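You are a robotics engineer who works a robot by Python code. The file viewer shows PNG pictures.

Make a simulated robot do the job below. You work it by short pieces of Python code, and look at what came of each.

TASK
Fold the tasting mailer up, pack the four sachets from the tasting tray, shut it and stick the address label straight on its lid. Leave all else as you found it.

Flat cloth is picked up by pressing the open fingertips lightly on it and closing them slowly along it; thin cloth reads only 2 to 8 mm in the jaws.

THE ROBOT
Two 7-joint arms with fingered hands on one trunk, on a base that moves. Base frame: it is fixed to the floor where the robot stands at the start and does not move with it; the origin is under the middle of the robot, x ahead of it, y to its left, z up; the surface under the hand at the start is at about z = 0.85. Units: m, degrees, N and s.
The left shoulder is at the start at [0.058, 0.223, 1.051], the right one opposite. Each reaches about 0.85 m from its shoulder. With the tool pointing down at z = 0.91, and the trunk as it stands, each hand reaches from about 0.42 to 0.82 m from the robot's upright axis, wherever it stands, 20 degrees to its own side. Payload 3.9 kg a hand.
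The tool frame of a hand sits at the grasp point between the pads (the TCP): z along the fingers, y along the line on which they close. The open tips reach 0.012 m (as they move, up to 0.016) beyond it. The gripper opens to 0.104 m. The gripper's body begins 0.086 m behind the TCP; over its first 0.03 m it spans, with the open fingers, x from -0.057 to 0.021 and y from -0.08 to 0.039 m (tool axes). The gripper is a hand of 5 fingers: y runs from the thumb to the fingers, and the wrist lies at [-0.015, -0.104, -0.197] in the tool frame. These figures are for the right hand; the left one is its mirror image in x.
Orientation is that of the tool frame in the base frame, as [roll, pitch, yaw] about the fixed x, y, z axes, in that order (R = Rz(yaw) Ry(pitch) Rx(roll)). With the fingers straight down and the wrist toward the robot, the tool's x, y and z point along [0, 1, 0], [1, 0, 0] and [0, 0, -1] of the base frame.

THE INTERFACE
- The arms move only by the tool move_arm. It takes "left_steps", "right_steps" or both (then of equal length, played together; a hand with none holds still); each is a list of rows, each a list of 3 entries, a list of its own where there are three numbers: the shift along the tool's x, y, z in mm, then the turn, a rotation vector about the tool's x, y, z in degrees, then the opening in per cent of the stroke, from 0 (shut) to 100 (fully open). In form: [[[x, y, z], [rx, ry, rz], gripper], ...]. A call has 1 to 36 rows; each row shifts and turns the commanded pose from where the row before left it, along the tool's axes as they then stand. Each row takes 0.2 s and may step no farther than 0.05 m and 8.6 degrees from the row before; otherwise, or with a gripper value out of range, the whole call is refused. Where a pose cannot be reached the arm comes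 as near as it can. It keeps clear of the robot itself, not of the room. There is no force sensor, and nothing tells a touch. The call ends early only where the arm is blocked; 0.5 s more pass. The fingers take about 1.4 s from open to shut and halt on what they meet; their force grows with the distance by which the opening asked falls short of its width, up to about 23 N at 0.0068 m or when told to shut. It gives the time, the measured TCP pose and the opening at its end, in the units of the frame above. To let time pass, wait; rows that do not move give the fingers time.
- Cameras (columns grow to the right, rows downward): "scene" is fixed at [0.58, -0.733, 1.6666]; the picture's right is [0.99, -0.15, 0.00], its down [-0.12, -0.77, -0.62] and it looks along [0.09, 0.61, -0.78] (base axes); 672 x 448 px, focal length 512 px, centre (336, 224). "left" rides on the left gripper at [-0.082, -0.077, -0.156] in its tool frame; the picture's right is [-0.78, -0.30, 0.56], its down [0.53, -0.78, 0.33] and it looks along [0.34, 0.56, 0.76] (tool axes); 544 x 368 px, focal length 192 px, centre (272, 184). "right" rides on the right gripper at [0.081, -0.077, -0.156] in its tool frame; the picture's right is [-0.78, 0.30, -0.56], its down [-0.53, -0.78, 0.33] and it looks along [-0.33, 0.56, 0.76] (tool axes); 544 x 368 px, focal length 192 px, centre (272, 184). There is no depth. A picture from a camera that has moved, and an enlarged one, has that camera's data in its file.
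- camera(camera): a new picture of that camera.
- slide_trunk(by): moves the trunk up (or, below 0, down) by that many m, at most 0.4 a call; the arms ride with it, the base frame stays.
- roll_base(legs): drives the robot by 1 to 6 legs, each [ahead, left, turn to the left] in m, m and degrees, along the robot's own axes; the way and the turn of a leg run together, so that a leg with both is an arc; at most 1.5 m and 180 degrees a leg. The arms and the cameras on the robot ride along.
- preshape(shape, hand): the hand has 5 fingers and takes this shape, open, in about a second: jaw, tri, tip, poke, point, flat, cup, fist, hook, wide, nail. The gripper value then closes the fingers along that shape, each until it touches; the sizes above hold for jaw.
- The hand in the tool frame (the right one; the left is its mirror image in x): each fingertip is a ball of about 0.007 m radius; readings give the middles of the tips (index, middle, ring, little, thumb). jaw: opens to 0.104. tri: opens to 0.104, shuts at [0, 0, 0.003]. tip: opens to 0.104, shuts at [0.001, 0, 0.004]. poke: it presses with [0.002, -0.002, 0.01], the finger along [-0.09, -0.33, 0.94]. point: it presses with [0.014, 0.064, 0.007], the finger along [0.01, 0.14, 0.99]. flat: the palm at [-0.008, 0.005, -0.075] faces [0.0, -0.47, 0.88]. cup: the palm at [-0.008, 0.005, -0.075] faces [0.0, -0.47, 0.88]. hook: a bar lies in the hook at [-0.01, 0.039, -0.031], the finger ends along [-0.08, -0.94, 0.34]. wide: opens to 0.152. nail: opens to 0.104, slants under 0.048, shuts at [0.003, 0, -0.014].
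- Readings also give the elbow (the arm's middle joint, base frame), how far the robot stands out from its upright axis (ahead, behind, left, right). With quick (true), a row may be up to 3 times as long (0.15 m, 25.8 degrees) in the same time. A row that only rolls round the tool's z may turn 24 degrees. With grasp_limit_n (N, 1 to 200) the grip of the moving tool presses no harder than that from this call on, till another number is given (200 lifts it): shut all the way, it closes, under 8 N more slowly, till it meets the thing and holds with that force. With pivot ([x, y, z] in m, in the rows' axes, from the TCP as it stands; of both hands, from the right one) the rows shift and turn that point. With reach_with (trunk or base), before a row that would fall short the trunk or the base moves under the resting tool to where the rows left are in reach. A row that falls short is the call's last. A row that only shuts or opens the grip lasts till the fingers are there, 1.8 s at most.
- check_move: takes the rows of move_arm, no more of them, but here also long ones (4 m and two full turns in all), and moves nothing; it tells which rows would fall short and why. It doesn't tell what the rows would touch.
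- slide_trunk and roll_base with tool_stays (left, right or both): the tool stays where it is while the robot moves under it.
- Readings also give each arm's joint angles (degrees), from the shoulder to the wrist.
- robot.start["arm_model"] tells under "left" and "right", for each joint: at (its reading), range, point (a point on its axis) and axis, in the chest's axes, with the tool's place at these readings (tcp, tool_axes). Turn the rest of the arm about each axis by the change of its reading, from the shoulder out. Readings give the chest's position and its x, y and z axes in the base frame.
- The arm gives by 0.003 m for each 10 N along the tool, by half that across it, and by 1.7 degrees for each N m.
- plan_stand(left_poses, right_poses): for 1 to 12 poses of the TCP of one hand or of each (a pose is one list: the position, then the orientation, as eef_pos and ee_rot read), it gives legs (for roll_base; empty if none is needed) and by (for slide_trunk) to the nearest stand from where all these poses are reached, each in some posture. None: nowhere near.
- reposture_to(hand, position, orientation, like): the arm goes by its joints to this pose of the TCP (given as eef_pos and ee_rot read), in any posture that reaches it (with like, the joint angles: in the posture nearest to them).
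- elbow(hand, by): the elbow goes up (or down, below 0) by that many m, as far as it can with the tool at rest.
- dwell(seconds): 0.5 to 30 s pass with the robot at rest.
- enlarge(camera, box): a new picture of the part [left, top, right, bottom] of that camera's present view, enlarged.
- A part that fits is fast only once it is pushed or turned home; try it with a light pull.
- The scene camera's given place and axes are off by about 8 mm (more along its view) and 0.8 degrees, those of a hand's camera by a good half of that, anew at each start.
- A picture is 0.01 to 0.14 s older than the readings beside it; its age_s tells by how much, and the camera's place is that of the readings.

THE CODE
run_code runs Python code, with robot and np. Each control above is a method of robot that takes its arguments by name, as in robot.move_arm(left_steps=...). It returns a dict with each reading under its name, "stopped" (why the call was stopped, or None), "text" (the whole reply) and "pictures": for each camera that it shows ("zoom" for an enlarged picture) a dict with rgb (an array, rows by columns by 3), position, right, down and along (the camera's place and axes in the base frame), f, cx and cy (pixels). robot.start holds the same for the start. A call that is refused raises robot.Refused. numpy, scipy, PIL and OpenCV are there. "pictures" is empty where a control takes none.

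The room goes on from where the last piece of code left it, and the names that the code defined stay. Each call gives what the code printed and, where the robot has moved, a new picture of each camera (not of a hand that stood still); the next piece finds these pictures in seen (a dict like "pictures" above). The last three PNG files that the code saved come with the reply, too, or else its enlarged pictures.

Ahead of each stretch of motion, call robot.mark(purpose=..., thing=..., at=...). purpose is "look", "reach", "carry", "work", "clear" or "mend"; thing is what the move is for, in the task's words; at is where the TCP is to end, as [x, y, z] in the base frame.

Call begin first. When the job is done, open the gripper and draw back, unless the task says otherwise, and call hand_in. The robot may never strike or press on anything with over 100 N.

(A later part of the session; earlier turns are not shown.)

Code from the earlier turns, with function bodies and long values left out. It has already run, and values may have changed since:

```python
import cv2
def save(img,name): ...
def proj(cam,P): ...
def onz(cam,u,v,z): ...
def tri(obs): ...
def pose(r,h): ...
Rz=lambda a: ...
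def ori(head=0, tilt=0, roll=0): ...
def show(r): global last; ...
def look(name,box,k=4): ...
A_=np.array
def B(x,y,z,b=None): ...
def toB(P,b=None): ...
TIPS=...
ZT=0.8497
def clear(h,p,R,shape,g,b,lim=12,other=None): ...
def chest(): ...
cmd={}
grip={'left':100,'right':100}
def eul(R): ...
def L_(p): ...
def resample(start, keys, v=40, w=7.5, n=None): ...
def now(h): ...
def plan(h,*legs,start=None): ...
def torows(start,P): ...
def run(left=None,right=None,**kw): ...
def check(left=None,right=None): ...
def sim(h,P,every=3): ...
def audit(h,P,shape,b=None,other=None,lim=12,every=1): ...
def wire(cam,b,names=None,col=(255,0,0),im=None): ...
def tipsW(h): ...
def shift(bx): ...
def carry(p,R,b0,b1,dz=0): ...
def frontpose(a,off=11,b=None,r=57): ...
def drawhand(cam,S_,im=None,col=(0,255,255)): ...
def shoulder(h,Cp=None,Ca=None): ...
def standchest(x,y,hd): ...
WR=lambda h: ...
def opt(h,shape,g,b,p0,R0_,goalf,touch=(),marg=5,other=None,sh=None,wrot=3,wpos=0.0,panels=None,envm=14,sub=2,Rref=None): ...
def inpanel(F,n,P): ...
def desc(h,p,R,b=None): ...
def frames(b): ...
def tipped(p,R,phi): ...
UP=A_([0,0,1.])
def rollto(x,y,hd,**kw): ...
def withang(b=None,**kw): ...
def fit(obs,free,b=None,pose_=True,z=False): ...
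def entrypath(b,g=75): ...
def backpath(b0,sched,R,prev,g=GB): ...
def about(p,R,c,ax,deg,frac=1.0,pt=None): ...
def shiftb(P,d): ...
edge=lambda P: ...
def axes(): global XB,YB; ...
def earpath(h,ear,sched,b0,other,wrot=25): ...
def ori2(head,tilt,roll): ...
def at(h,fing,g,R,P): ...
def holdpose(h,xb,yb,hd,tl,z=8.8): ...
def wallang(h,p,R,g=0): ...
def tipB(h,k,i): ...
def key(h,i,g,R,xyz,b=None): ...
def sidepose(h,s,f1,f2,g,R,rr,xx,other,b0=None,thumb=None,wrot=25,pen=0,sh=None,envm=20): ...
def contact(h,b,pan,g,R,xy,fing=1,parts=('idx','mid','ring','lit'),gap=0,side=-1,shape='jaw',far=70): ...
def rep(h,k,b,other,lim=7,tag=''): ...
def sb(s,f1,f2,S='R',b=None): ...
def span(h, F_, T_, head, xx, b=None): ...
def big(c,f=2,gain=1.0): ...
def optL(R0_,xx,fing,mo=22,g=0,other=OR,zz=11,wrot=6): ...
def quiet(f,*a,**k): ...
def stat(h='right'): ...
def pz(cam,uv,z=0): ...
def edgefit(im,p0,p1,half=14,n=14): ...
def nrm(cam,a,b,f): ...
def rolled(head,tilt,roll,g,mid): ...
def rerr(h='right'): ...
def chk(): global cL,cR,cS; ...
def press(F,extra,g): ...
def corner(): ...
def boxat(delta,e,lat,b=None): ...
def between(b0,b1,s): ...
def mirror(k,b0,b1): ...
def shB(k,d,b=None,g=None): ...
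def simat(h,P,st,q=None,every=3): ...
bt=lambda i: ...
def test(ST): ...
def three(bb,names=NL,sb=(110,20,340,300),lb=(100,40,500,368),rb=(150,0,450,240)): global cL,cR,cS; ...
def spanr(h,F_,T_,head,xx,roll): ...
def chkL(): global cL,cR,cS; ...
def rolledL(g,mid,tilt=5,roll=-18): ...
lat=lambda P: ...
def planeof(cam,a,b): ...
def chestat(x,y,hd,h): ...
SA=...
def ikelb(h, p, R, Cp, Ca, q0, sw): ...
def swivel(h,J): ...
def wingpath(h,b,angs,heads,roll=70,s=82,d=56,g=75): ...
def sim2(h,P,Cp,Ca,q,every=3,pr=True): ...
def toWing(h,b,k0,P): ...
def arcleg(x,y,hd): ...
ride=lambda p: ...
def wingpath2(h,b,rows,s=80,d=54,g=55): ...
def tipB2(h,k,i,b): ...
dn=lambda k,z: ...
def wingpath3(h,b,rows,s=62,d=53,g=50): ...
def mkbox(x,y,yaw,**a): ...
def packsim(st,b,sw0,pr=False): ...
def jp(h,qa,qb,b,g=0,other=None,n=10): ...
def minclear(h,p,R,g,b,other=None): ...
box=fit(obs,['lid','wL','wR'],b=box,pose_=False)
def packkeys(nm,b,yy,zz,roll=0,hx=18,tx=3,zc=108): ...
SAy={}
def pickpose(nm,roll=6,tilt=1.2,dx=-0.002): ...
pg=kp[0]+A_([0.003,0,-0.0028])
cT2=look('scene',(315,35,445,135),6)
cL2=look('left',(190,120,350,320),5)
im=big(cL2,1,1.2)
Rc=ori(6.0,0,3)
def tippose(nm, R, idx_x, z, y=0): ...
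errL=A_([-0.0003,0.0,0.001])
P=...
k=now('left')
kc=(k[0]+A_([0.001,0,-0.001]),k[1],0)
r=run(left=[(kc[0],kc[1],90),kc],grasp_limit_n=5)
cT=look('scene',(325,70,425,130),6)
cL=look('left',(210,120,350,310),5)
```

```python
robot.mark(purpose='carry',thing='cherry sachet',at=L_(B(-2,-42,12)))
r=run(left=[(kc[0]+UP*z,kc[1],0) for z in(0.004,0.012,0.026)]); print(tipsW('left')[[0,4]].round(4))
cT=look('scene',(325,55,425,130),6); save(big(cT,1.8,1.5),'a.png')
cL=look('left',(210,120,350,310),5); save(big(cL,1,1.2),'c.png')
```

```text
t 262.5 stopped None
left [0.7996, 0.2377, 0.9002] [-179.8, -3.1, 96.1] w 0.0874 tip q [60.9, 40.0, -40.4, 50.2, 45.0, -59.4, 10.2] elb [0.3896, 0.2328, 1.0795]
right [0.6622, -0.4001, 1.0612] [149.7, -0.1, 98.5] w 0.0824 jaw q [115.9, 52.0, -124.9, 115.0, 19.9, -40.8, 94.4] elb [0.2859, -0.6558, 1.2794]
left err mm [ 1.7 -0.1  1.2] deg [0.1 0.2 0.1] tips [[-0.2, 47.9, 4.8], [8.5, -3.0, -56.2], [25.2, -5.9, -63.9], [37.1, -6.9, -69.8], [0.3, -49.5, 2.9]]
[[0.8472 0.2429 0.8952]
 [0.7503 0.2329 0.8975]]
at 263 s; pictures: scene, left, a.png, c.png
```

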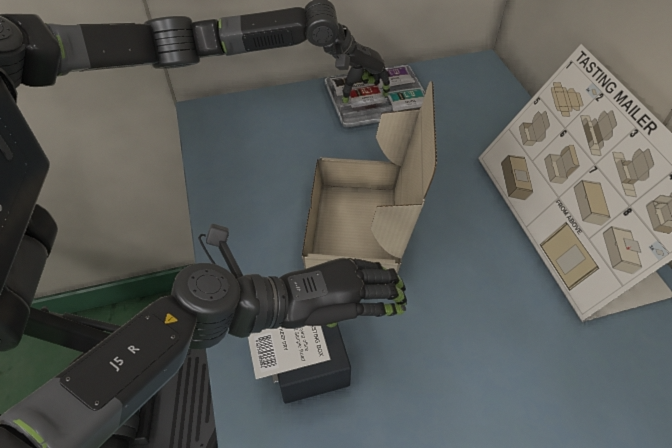

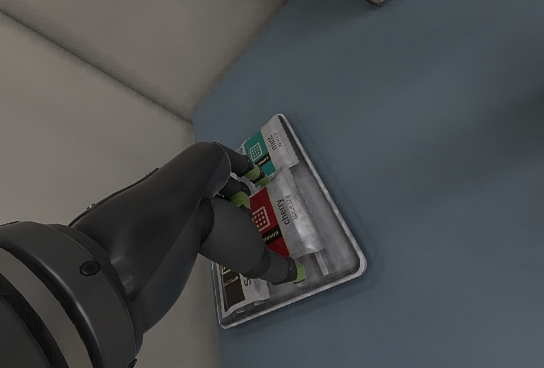

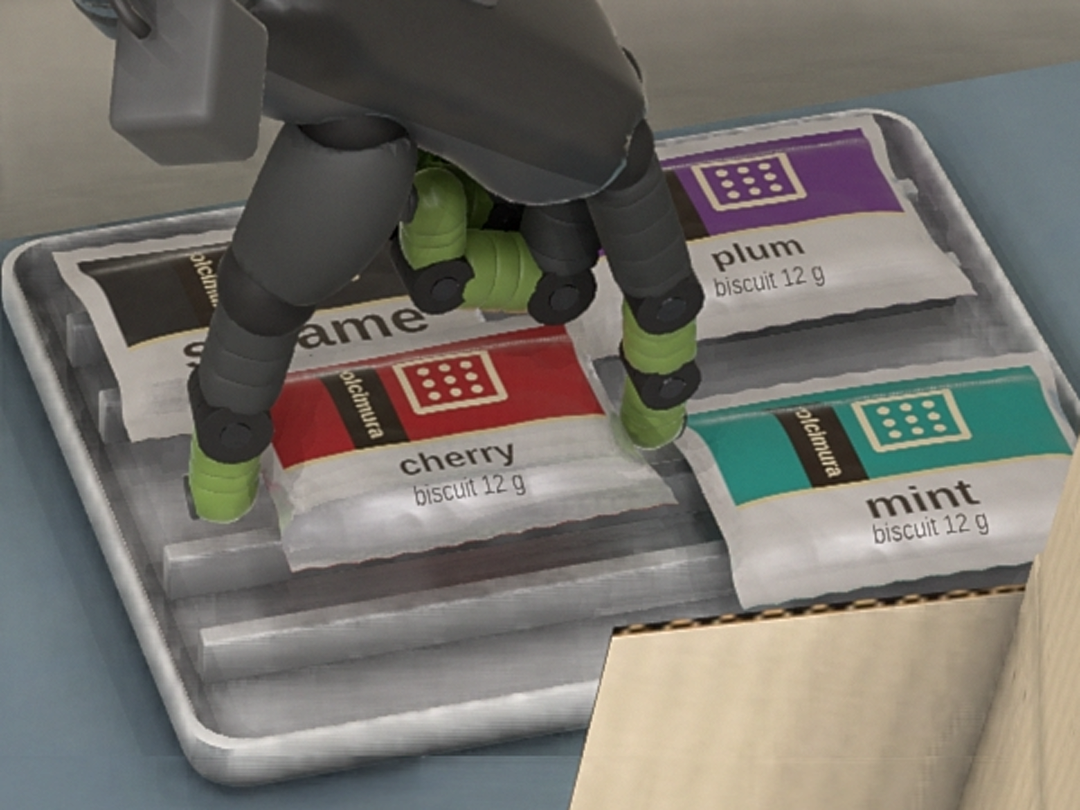

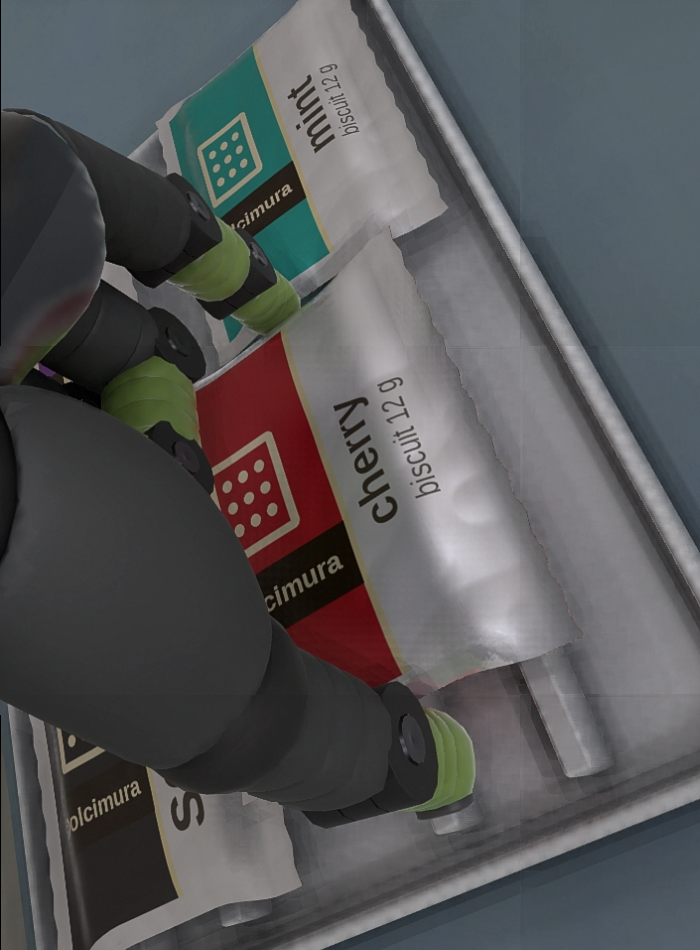

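```python
def toBox(k,yy,zz,hx=14,zc=112):
    keys=[(k[0]+UP*0.03+A_([-0.008,-0.015,0]),k[1],0),(B(-25,250,zc),ori2(hx+3,1,2),0),(B(-54,170,zc),ori2(hx,2,0),0),(B(-55,75,zc),ori2(hx-8,2,0),0),(B(-8,yy,zc-8),ori2(0,0,0),0),(B(-2,yy,zz+28),ori2(0,0,0),0)]
    return resample(k,keys,36,7)+[(B(-2,yy,zz+10),ori2(0,0,0),0),(B(-2,yy,zz+2),ori2(0,0,0),0),(B(-2,yy,zz),ori2(0,0,0),0)]
P=toBox(now('left'),-42,14); Cp,Ca=chest()
audit('left',[(p,R,95) for p,R,g in resample(now('left'),P,12,8)],'jaw',box,lim=10)
sim2('left',P,Cp,Ca,A_(last['left_joint angles']),3)
robot.mark(purpose='carry',thing='cherry sachet',at=L_(P[-1][0]))
r=run(left=P); print([toB(t).round(1) for t in tipsW('left')[[0,4]]])
cL=look('left',(150,60,450,360),3); save(big(cL,1,1.3),'c.png')
```

```text
44 base:midT 3(54,-31) | table:midT 5
  0 [ 61.  42. -40.  58.  44. -65.  15.] 0.0 elb [0.39 0.24 1.09] lat 0.24 sw -35 d 0.57
  3 [ 57.  44. -41.  82.  41. -76.  29.] 0.0 elb [0.37 0.25 1.07] lat 0.25 sw -33 d 0.50
  6 [ 53.  43. -42.  99.  38. -82.  40.] 0.0 elb [0.37 0.25 1.06] lat 0.25 sw -33 d 0.44
  9 [ 55.  33. -47. 101.  35. -85.  42.] 0.0 elb [0.39 0.2  1.04] lat 0.20 sw -35 d 0.43
  12 [ 61.  18. -53.  88.  32. -85.  41.] 0.0 elb [0.43 0.12 1.05] lat 0.11 sw -38 d 0.48
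  15 [ 55.  17. -56.  82.  27. -74.  41.] 0.0 elb [0.41 0.11 1.02] lat 0.11 sw -38 d 0.50
  17 [ 54.  17. -56.  81.  27. -73.  41.] 0.0 elb [0.41 0.11 1.02] lat 0.11 sw -38 d 0.51
t 267.4 stopped None
left [0.6969, -0.1607, 0.8668] [179.9, -0.1, 76.3] w 0.0 tip q [54.2, 17.4, -56.8, 81.2, 27.1, -72.8, 41.7] elb [0.4047, 0.1103, 1.0186]
right [0.6599, -0.401, 1.0621] [149.7, -0.2, 98.4] w 0.0824 jaw q [115.7, 52.0, -124.9, 114.9, 19.8, -40.8, 94.5] elb [0.2859, -0.6558, 1.2794]
left err mm [0.9 1.1 0.3] deg [ 0.1 -0.1  0. ] tips [[-2.4, 1.2, 2.8], [9.2, -2.6, -46.9], [24.5, -7.4, -55.0], [37.4, -7.8, -61.8], [-0.3, -10.3, 4.0]]
[array([ -0.2, -43.1,  11.5]), array([-11.7, -41. ,  10.3])]
at 268 s; pictures: scene, left, c.png
```

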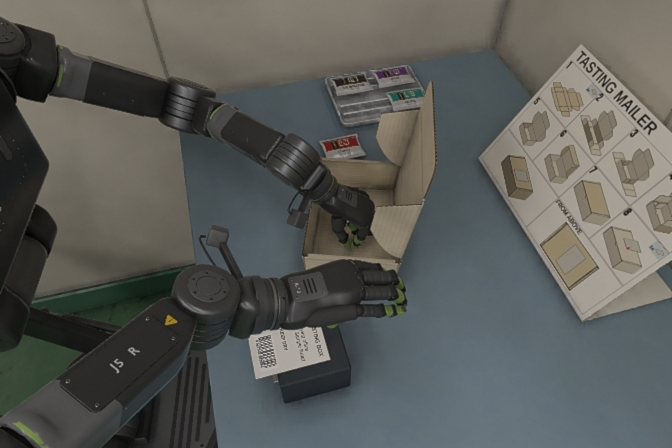

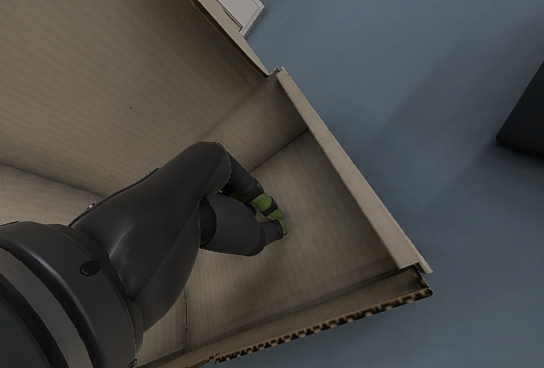

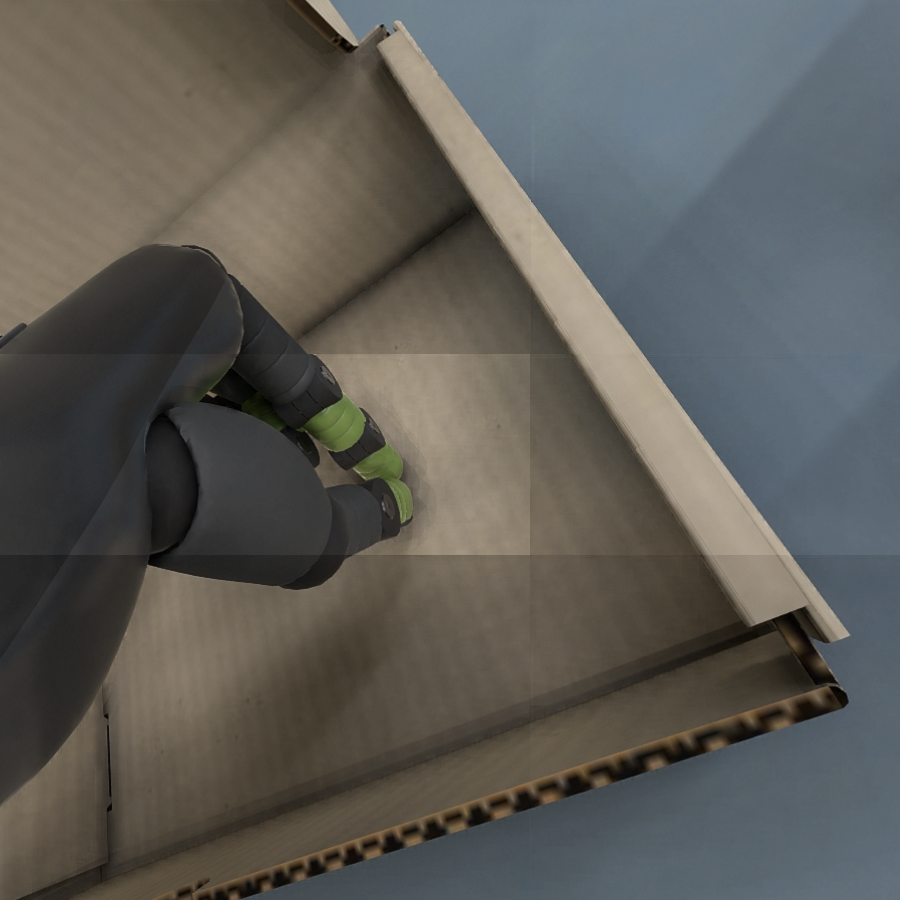

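```python
cT=look('scene',(305,120,385,172),6); save(big(cT,2.5,1.5),'a.png')
cT2=look('scene',(315,55,445,135),6); save(big(cT2,1.4,1.5),'b.png')
```

```text
at 268 s; pictures: a.png, b.png
```

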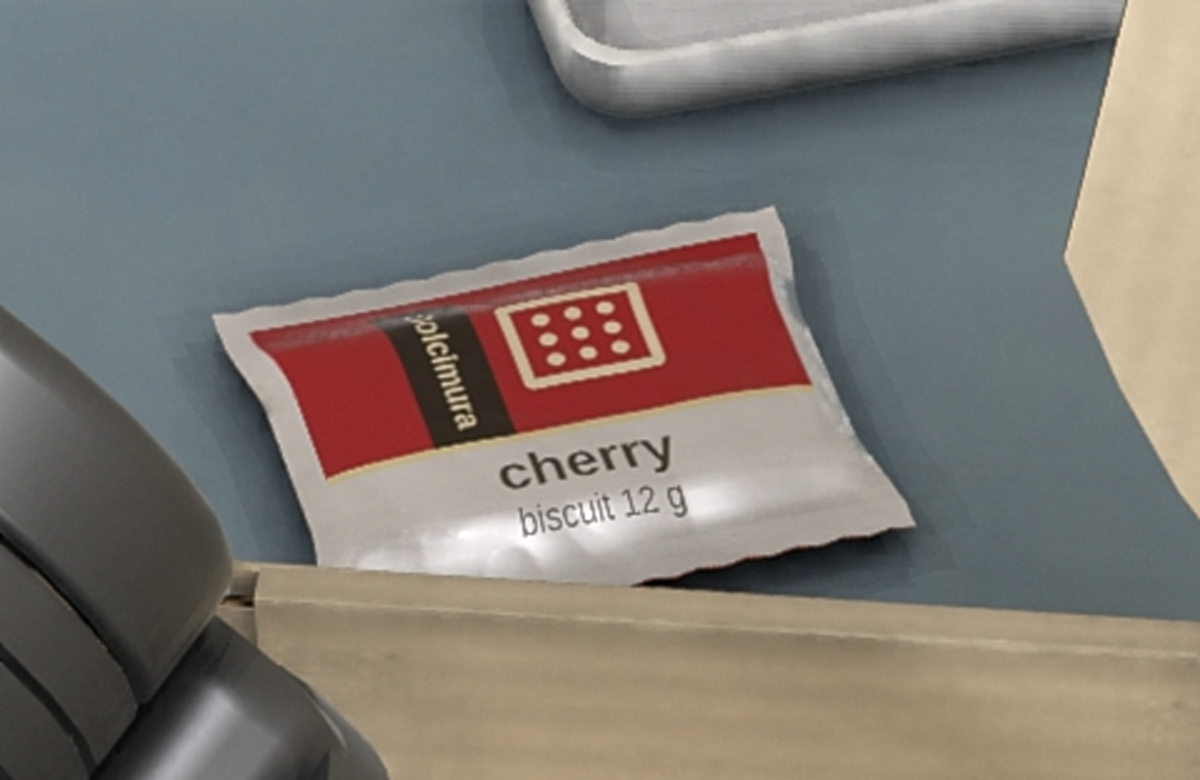

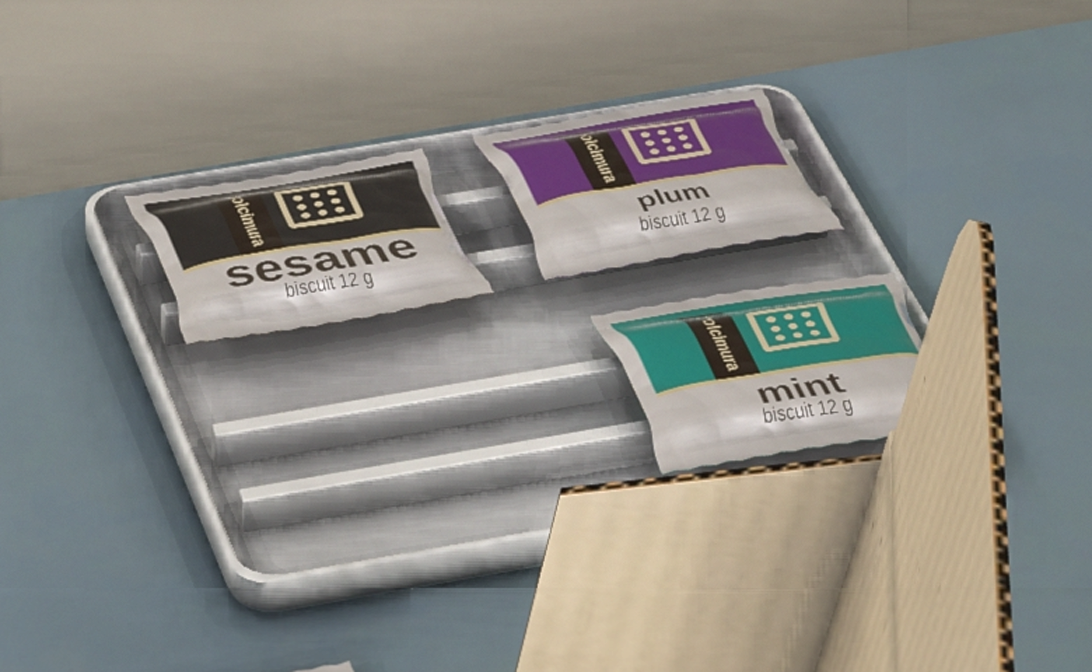

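```python
P3=A_([onz(cT,u/2.5,w/2.5,0.8565) for u,w in[(213,314),(775,206),(916,527)]]); print(P3.round(4),np.linalg.norm(P3[1]-P3[0]),np.linalg.norm(P3[2]-P3[1]))
SA['cherry']=(P3[0]+P3[2])/2; SAy['cherry']=np.degrees(np.arctan2(*(P3[1]-P3[0])[[1,0]])); print(SA['cherry'],SAy['cherry'],toB(SA['cherry']))
SA['mint']=SA['mint']+A_([0.003,-0.0005,0])
print({k:np.round(v) .tolist() for k,v in TIPS.items()})
Cp,Ca=chest(); k0=now('left')
for hd in(SAy['cherry']+90,SAy['cherry']-90):
    R=ori(hd,0,0); p=SA['cherry']+UP*0.005-R@A_([0.008,0,0])
    print(hd,clear('left',p,R,'jaw',90,box,30))
    keys=[(B(-15,-30,100),ori2(0,0,0),40),(B(-55,70,112),ori((hd+box['yaw'])/2*0.5,0,0),70),(B(-50,190,112),ori(hd*0.7,0,0),90),(p+UP*0.05,R,90),(p,R,90)]
    P=resample(k0,keys,42,7.5); audit('left',P,'jaw',box,lim=10); sim2('left',P,Cp,Ca,A_(last['left_joint angles']),4)
```

```text
[[0.6717 0.1451 0.8565]
 [0.7614 0.156  0.8565]
 [0.7696 0.0824 0.8565]] 0.09032312927755713 0.07402208573787868
[0.7207 0.1137 0.8565] 6.932027257573487 [-43.4946 231.505    4.    ]
{'flat': [[11.0, 94.0, -21.0], [-11.0, 106.0, -19.0], [-32.0, 97.0, -24.0], [-55.0, 74.0, -37.0], [40.0, 56.0, -48.0]], 'open': [[6.0, 59.0, 3.0], [-11.0, 59.0, 4.0], [-28.0, 60.0, 0.0], [-43.0, 57.0, -19.0], [0.0, -60.0, 2.0]], 'shut': [[7.0, 1.0, 3.0], [-10.0, 4.0, 3.0], [-27.0, 4.0, 0.0], [-44.0, 6.0, -12.0], [0.0, -2.0, 0.0]]}
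96.93202725757348 wL:wrist 4(272,228) | table:midT 0
18 wL:wrist 4(272,228) | table:midT 0
  0 [ 57.  19. -55.  86.  30. -78.  41.] 0.0 elb [0.42 0.12 1.03] lat 0.11 sw -37 d 0.49
  4 [ 58.  24. -51.  96.  26. -96.  57.] 0.0 elb [0.41 0.15 1.04] lat 0.15 sw -38 d 0.45
  8 [  57.   27.  -47.   95.   19. -109.   74.] 0.0 elb [0.41 0.16 1.04] lat 0.16 sw -39 d 0.46
  12 [  69.   31.  -61.   81.   30. -113.   98.] 0.0 elb [0.43 0.18 1.1 ] lat 0.18 sw -25 d 0.50
  16 [  72.   24.  -64.   55.   32. -112.  115.] 0.0 elb [0.44 0.14 1.11] lat 0.14 sw -23 d 0.58
  18 [  69.   19.  -65.   43.   31. -105.  118.] 0.0 elb [0.45 0.12 1.09] lat 0.11 sw -24 d 0.60
-83.06797274242652 table:midT 0
5 wL:ring1 8(222,197)
13 table:midT 0
  0 [ 57.  19. -55.  86.  30. -78.  41.] 0.0 elb [0.42 0.12 1.03] lat 0.11 sw -37 d 0.49
  4 [ 56.  38. -46.  98.  50. -77.  21.] 0.0 elb [0.38 0.22 1.06] lat 0.22 sw -33 d 0.44
  8 [ 58.  43. -39.  75.  79. -77. -33.] 0.0 elb [0.38 0.25 1.08] lat 0.25 sw -35 d 0.52
  12 [ 65.  35. -40.  41.  87. -89. -82.] 0.0 elb [0.41 0.2  1.09] lat 0.20 sw -39 d 0.60
  13 [ 63.  32. -40.  36.  87. -86. -87.] 0.0 elb [0.41 0.19 1.08] lat 0.19 sw -38 d 0.61
at 268 s; pictures: none, as the robot has not moved
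```

```python
Rw=ori(SAy['cherry']-90,0,0); pc=A_([*SA['cherry'][:2],0.861])-Rw@A_([0.004,0,0])
keys=[(B(-12,-25,95),ori2(-8,0,0),0),(B(-58,65,112),ori2(-25,0,0),0),(B(-60,175,105),ori2(-50,0,0),0),(pc+UP*0.05,Rw,0)]
P=resample(k0,keys,42,7.5); audit('left',resample(k0,P,12,8),'jaw',box,lim=12)
robot.mark(purpose='mend',thing='cherry sachet',at=L_(pc))
r=quiet(run,left=P,grasp_limit_n=200)
r=robot.preshape(shape='jaw',hand='left'); show(r); grip['left']=100; print(tipsW('left').round(4),(pose(r,'left')[0]-cmd['left'][0]).round(4))
cT=look('scene',(300,100,390,172),6); save(big(cT,2,1.5),'a.png')
cL=look('left',(200,130,370,340),5); save(big(cL,1,1.2),'c.png')
```

```text
0 table:midT 18
t 271.3 stopped None
left [0.7174, 0.1152, 0.9103] [-179.9, 0.0, 6.9] w 0.0973 jaw q [67.4, 34.9, -43.1, 39.8, 89.3, -88.8, -82.1] elb [0.4134, 0.205, 1.1008]
right [0.6632, -0.4009, 1.0603] [149.7, 0.0, 98.3] w 0.0824 jaw q [116.0, 52.0, -124.9, 114.9, 20.2, -40.8, 94.3] elb [0.2859, -0.6558, 1.2794]
[[0.7196 0.0641 0.9056]
 [0.7349 0.0622 0.9057]
 [0.7515 0.0653 0.9094]
 [0.7647 0.0778 0.9241]
 [0.7112 0.1691 0.9072]] [ 0.0007  0.002  -0.0007]
at 271 s; pictures: scene, left, a.png, c.png
```

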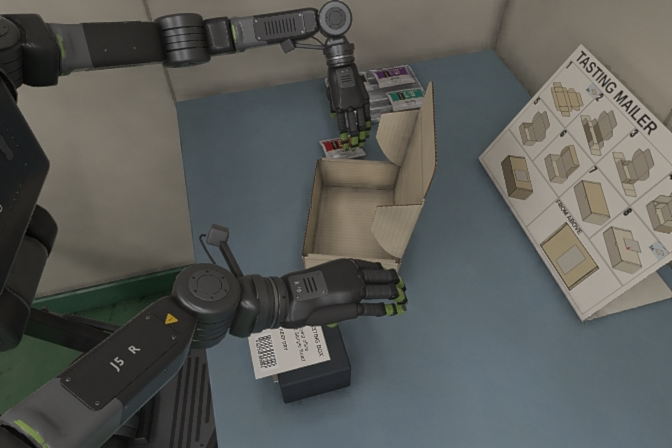

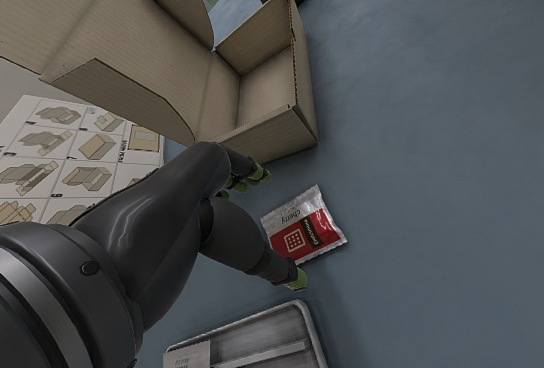

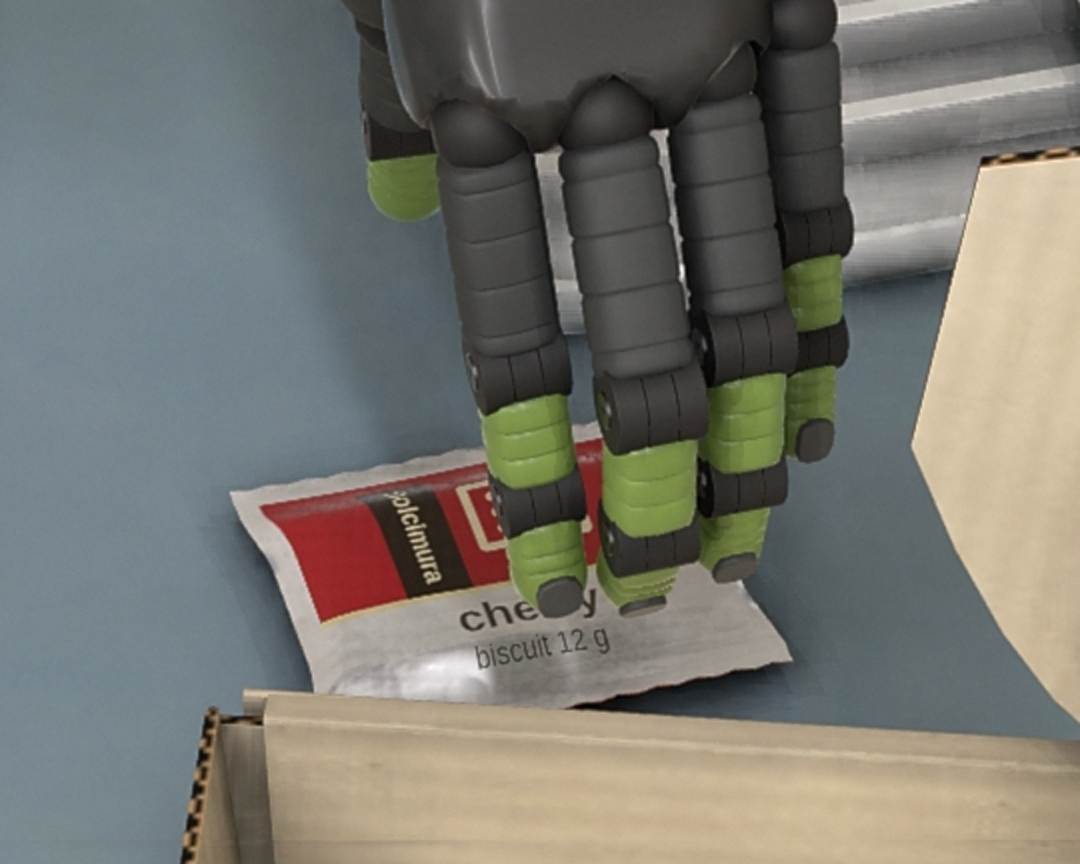

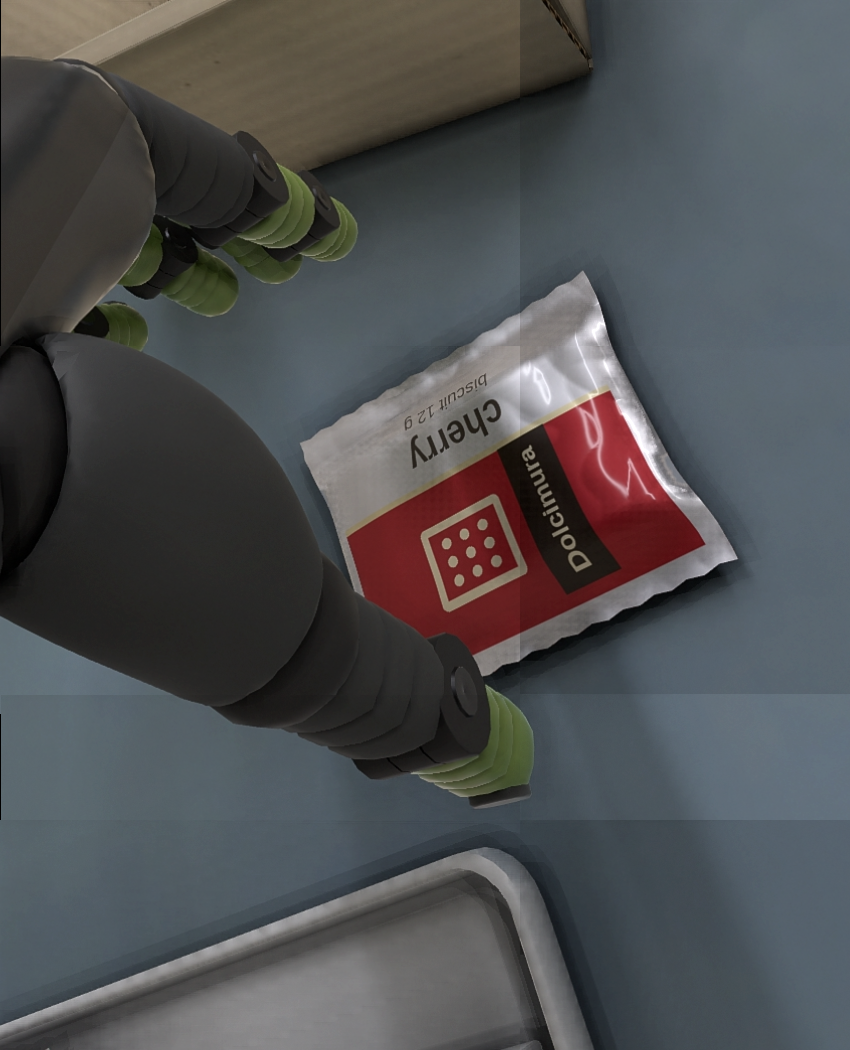

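```python
a,ra=tri([(cT,229/2,491/2),(cL,738,559)]); b_,rb=tri([(cT,793/2,660/2),(cL,300,442)]); print(a.round(4),b_.round(4),ra,rb,onz(cL,583,270,a[2]).round(4))
cc=(a+b_)/2; print(cc)
pc=A_([cc[0],cc[1],0.8612])-Rw@A_([0.004,0,0])-A_([0.0005,0.001,0])
P=[(pc+UP*0.028,Rw,92),(pc+UP*0.011,Rw,86),(pc+UP*0.003,Rw,86),(pc,Rw,86)]
robot.mark(purpose='reach',thing='cherry sachet',at=L_(pc))
r=run(left=P); print(tipsW('left').round(4))
```

```text
[0.6707 0.147  0.8546] [0.7693 0.0839 0.8548] [np.float64(0.000925848829818423), np.float64(0.0009258488298184549)] [np.float64(0.0008414920058629908), np.float64(0.0008414920058627528)] [0.6786 0.0736 0.8546]
[0.72   0.1155 0.8547]
t 272.4 stopped None
left [0.7162, 0.1149, 0.8605] [180.0, 0.0, 7.0] w 0.0906 jaw q [64.4, 32.5, -42.6, 34.3, 88.5, -85.3, -87.7] elb [0.4153, 0.1885, 1.085]
right [0.6631, -0.4009, 1.0604] [149.8, 0.0, 98.5] w 0.0824 jaw q [116.0, 52.0, -124.9, 114.9, 20.1, -40.8, 94.3] elb [0.2859, -0.6558, 1.2794]
left err mm [ 0.6  0.9 -0.7] deg [-0.  -0.   0.1] tips [[-5.9, 51.1, 4.0], [11.5, 52.3, 4.3], [26.9, 52.5, 0.1], [41.9, 52.6, -16.5], [-0.3, -53.3, 3.4]]
[[0.7166 0.0635 0.8565]
 [0.734  0.0644 0.8562]
 [0.7493 0.0661 0.8604]
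 [0.7642 0.0678 0.877 ]
 [0.7094 0.1678 0.8571]]
at 272 s; pictures: scene, left
```

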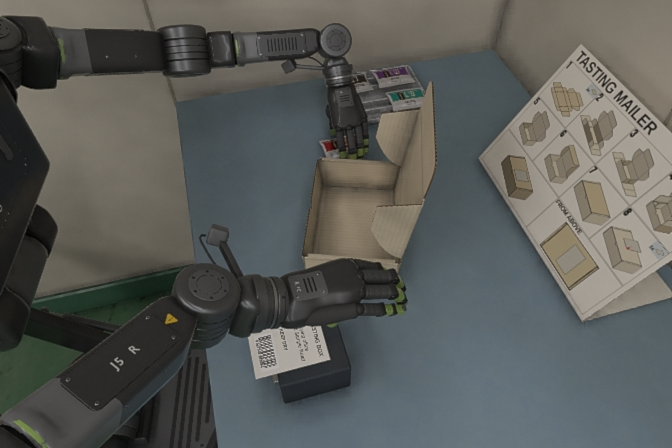

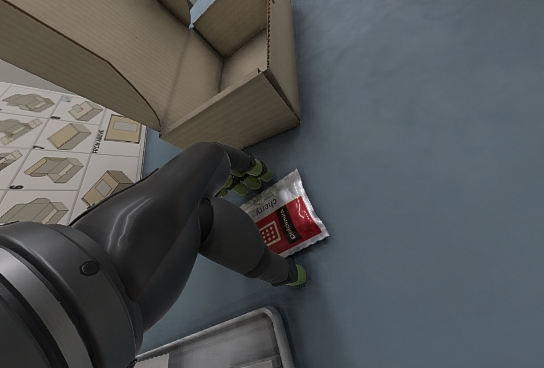

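```python
pc2=pc-UP*0.001
robot.mark(purpose='reach',thing='cherry sachet',at=L_(pc2))
r=run(left=[(pc2,Rw,76),(pc2,Rw,66),(pc2,Rw,58)]); print(tipsW('left').round(4))
cT=look('scene',(300,110,390,172),6); save(big(cT,2,1.5),'a.png')
cL=look('left',(210,140,350,310),6); save(big(cL,1,1.3),'c.png')
```

```text
t 274.0 stopped None
left [0.7157, 0.1148, 0.8618] [180.0, 0.0, 7.0] w 0.0663 jaw q [64.3, 32.6, -42.5, 34.5, 88.5, -85.2, -87.6] elb [0.4155, 0.1965, 1.0823]
right [0.6631, -0.4013, 1.0602] [149.8, -0.2, 98.4] w 0.0824 jaw q [116.0, 51.9, -124.9, 114.8, 20.2, -40.7, 94.3] elb [0.2844, -0.6569, 1.2795]
left err mm [0.1 0.8 1.6] deg [-0.  -0.   0.1] tips [[-6.1, 40.0, 3.7], [11.0, 41.2, 4.1], [26.8, 37.0, -0.4], [42.7, 35.8, -11.3], [-0.3, -40.2, 2.8]]
[[0.7145 0.0744 0.8581]
 [0.7316 0.0752 0.8577]
 [0.7468 0.0813 0.8622]
 [0.7624 0.0845 0.8731]
 [0.7105 0.1547 0.859 ]]
at 274 s; pictures: scene, left, a.png, c.png
```

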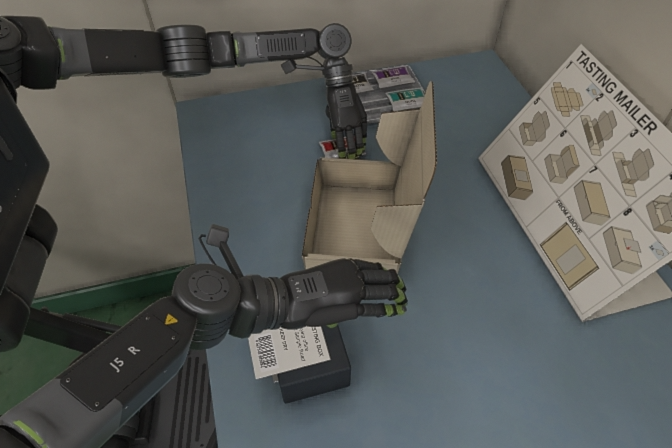

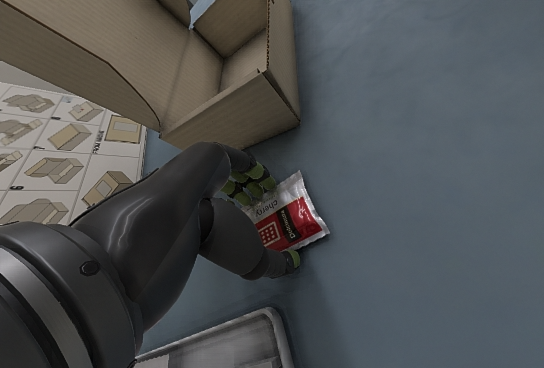

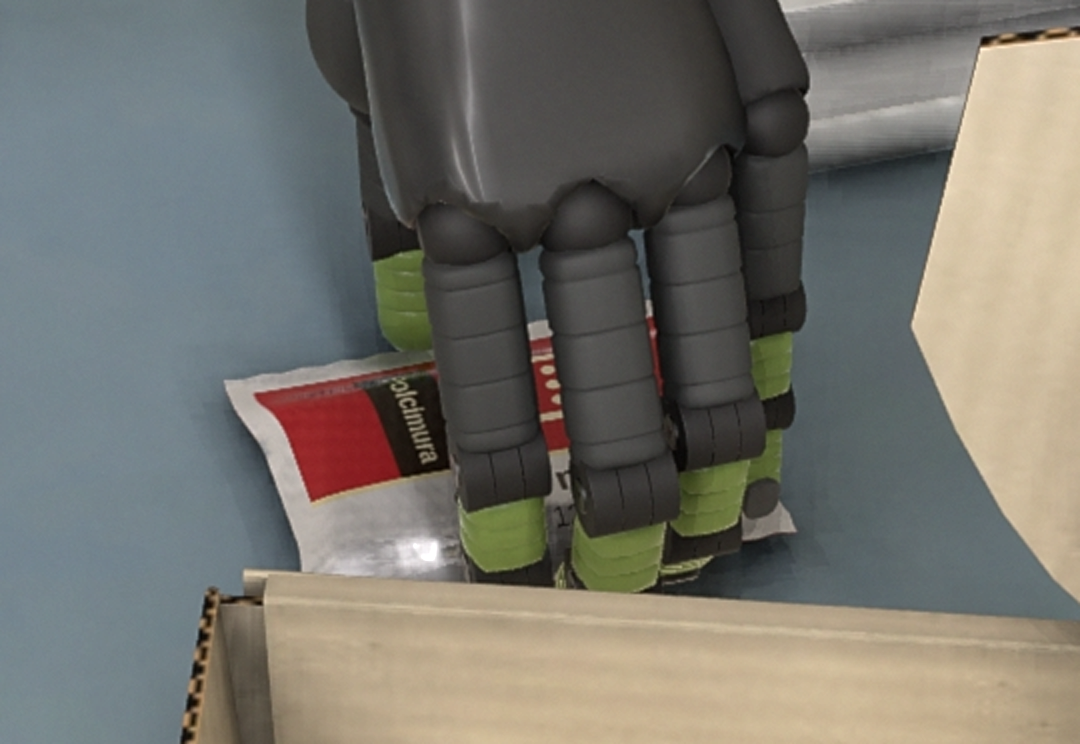

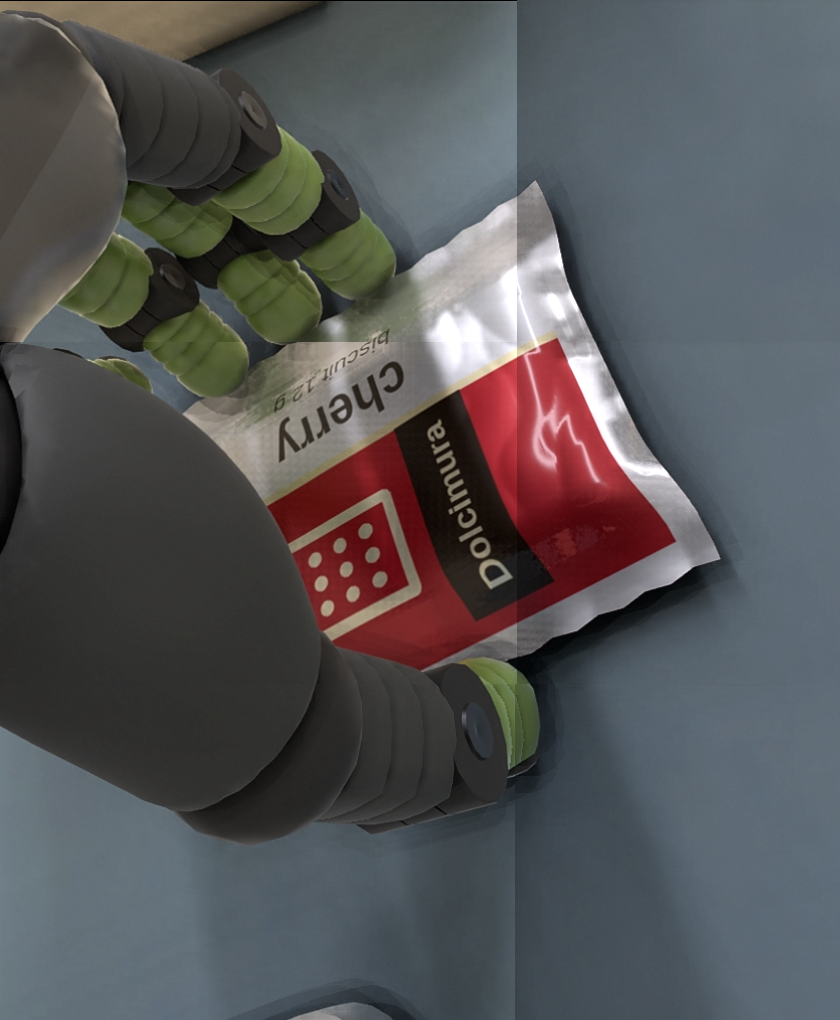

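```python
robot.mark(purpose='carry',thing='cherry sachet',at=L_(B(-2,-42,14)))
r=run(left=[(pc2+UP*z,Rw,58) for z in(0.003,0.008,0.014)]); print(tipsW('left').round(4))
cT=look('scene',(300,110,390,172),6); save(big(cT,2,1.5),'a.png')
cL=look('left',(210,140,350,310),6); save(big(cL,1,1.3),'c.png')
```

```text
t 275.9 stopped None
left [0.714, 0.115, 0.8741] [-179.9, 0.0, 7.0] w 0.0608 jaw q [64.4, 33.5, -42.2, 37.2, 88.4, -86.2, -85.5] elb [0.4148, 0.1978, 1.0848]
right [0.6632, -0.401, 1.0603] [149.8, -0.2, 98.4] w 0.0824 jaw q [116.0, 52.0, -124.9, 114.9, 20.2, -40.8, 94.3] elb [0.2839, -0.6579, 1.277]
left err mm [-1.6  1.  -0.1] deg [0.1 0.  0.1] tips [[-6.2, 36.7, 4.3], [11.3, 37.2, 4.4], [26.8, 37.0, -0.4], [42.8, 39.5, -11.4], [-0.4, -38.5, 3.1]]
[[0.7123 0.0778 0.8697]
 [0.7297 0.0795 0.8696]
 [0.7451 0.0815 0.8744]
 [0.7613 0.081  0.8854]
 [0.7089 0.1532 0.8711]]
at 276 s; pictures: scene, left, a.png, c.png
```

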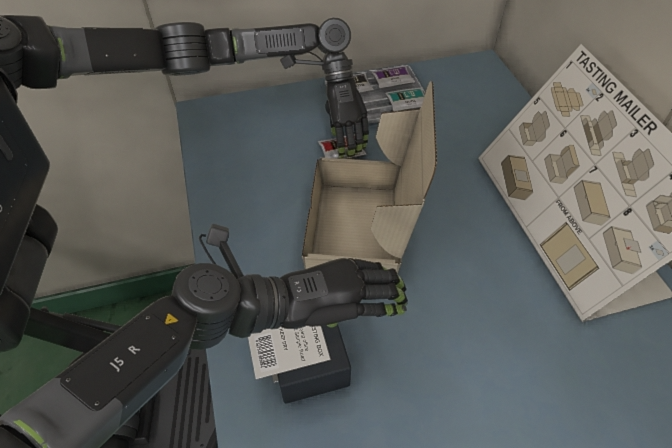

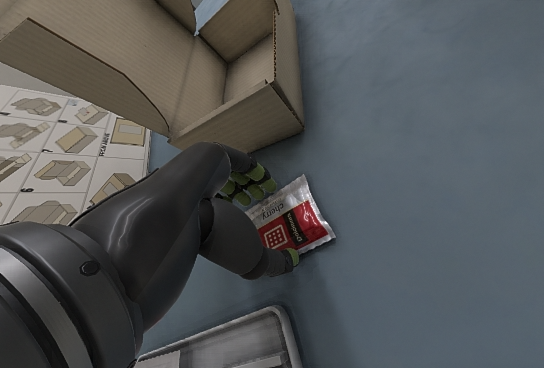

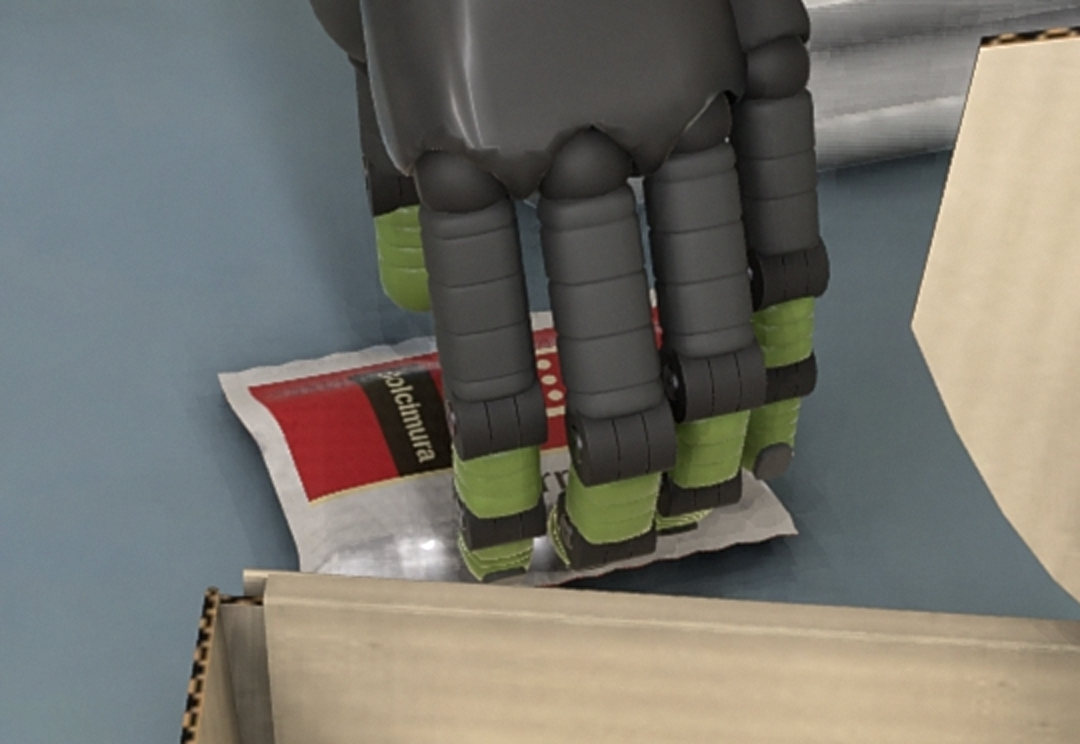

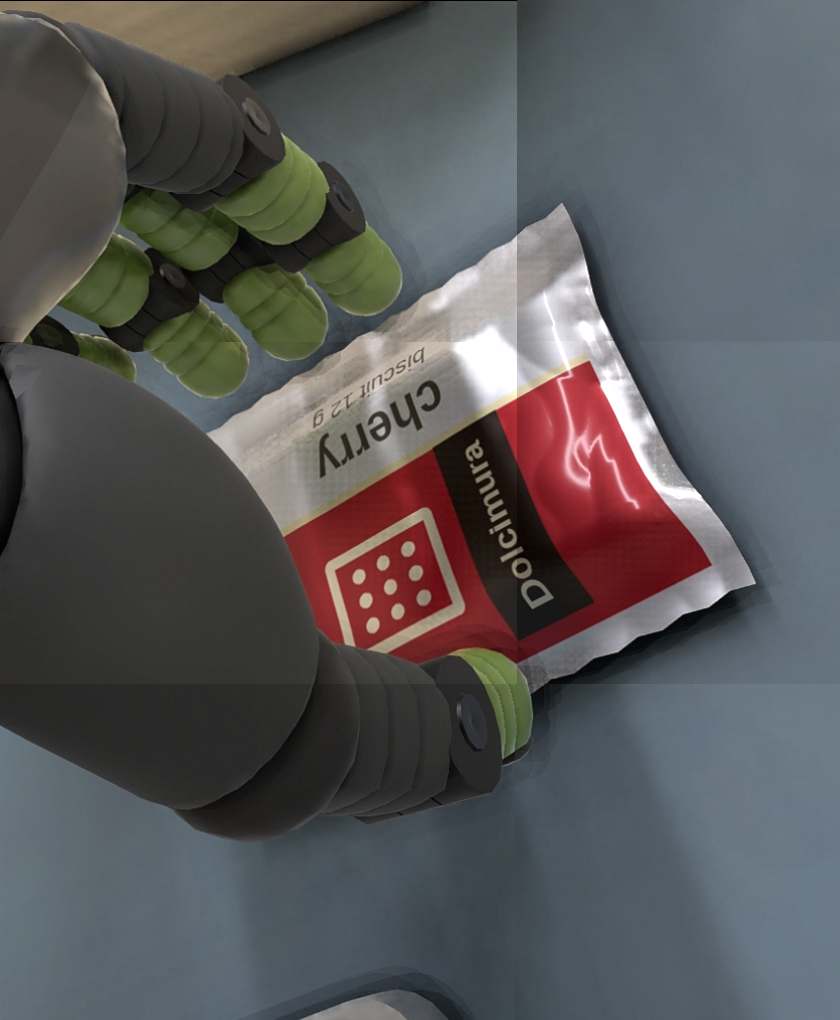

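```python
a,ra=tri([(cT,218/2,374/2),(cL,756,584)]); fr=onz(cT,797/2,532/2,a[2]); nr=onz(cL,563,203,a[2]); print(a.round(4),fr.round(4),nr.round(4),ra)
ya=np.degrees(np.arctan2(*(fr-nr)[[1,0]])); em=(fr+nr)/2; print(ya,em)
U=Rz(7)@A_([0,1.,0])     # from the fingers' edge toward the thumb's edge
def jawtips(g):
    s=(15+1.035*g)/2000; return A_([0.0025,s,0.004]),A_([0,-s,0.003])
def rockpose(g,inside,zf,zt):
    f,t=jawtips(g); tl=np.degrees(np.arcsin(np.clip((zf-zt+1)/1000/(2*f[1]),-1,1))); R=ori(-83,tl,0)
    F=em+U*inside/1000-Rz(7)@A_([0.002,0,0]); F[2]=ZT+zf/1000; return (F-R@f-A_([0,0.001,0.0003]),R,g)
P=[rockpose(66,6,21,19),rockpose(70,7,14,12),rockpose(70,7,10.5,8.3)]
robot.mark(purpose='mend',thing='cherry sachet',at=L_(P[-1][0]))
r=run(left=P,grasp_limit_n=10); print(tipsW('left').round(4))
cT=look('scene',(300,110,390,172),6); save(big(cT,2,1.5),'a.png')
cL=look('left',(210,140,350,310),6); save(big(cL,1,1.3),'c.png')
```

```text
[0.6689 0.146  0.8551] [0.7712 0.0862 0.8551] [0.6768 0.0746 0.8551] [np.float64(0.00045907105713119075), np.float64(0.0004590710571310899)]
7.017275630571565 [0.724  0.0804 0.8551]
t 276.9 stopped None
left [0.7129, 0.1301, 0.8633] [178.0, 0.0, 7.1] w 0.0753 jaw q [64.9, 32.9, -40.9, 30.7, 89.5, -86.8, -91.3] elb [0.4169, 0.1939, 1.0859]
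right [0.6633, -0.4012, 1.0602] [149.8, -0.2, 98.4] w 0.0824 jaw q [116.0, 52.0, -124.9, 114.9, 20.2, -40.8, 94.3] elb [0.2839, -0.6579, 1.277]
left err mm [-0.4  0.8  1. ] deg [0.1 0.  0.1] tips [[-5.8, 43.8, 4.2], [11.2, 43.8, 3.9], [27.0, 43.6, 0.6], [41.9, 41.8, -11.9], [-0.5, -44.6, 3.8]]
[[0.7126 0.0858 0.8606]
 [0.7294 0.0879 0.8609]
 [0.7451 0.0902 0.8642]
 [0.7596 0.0942 0.8767]
 [0.7069 0.1741 0.8579]]
at 277 s; pictures: scene, left, a.png, c.png
```

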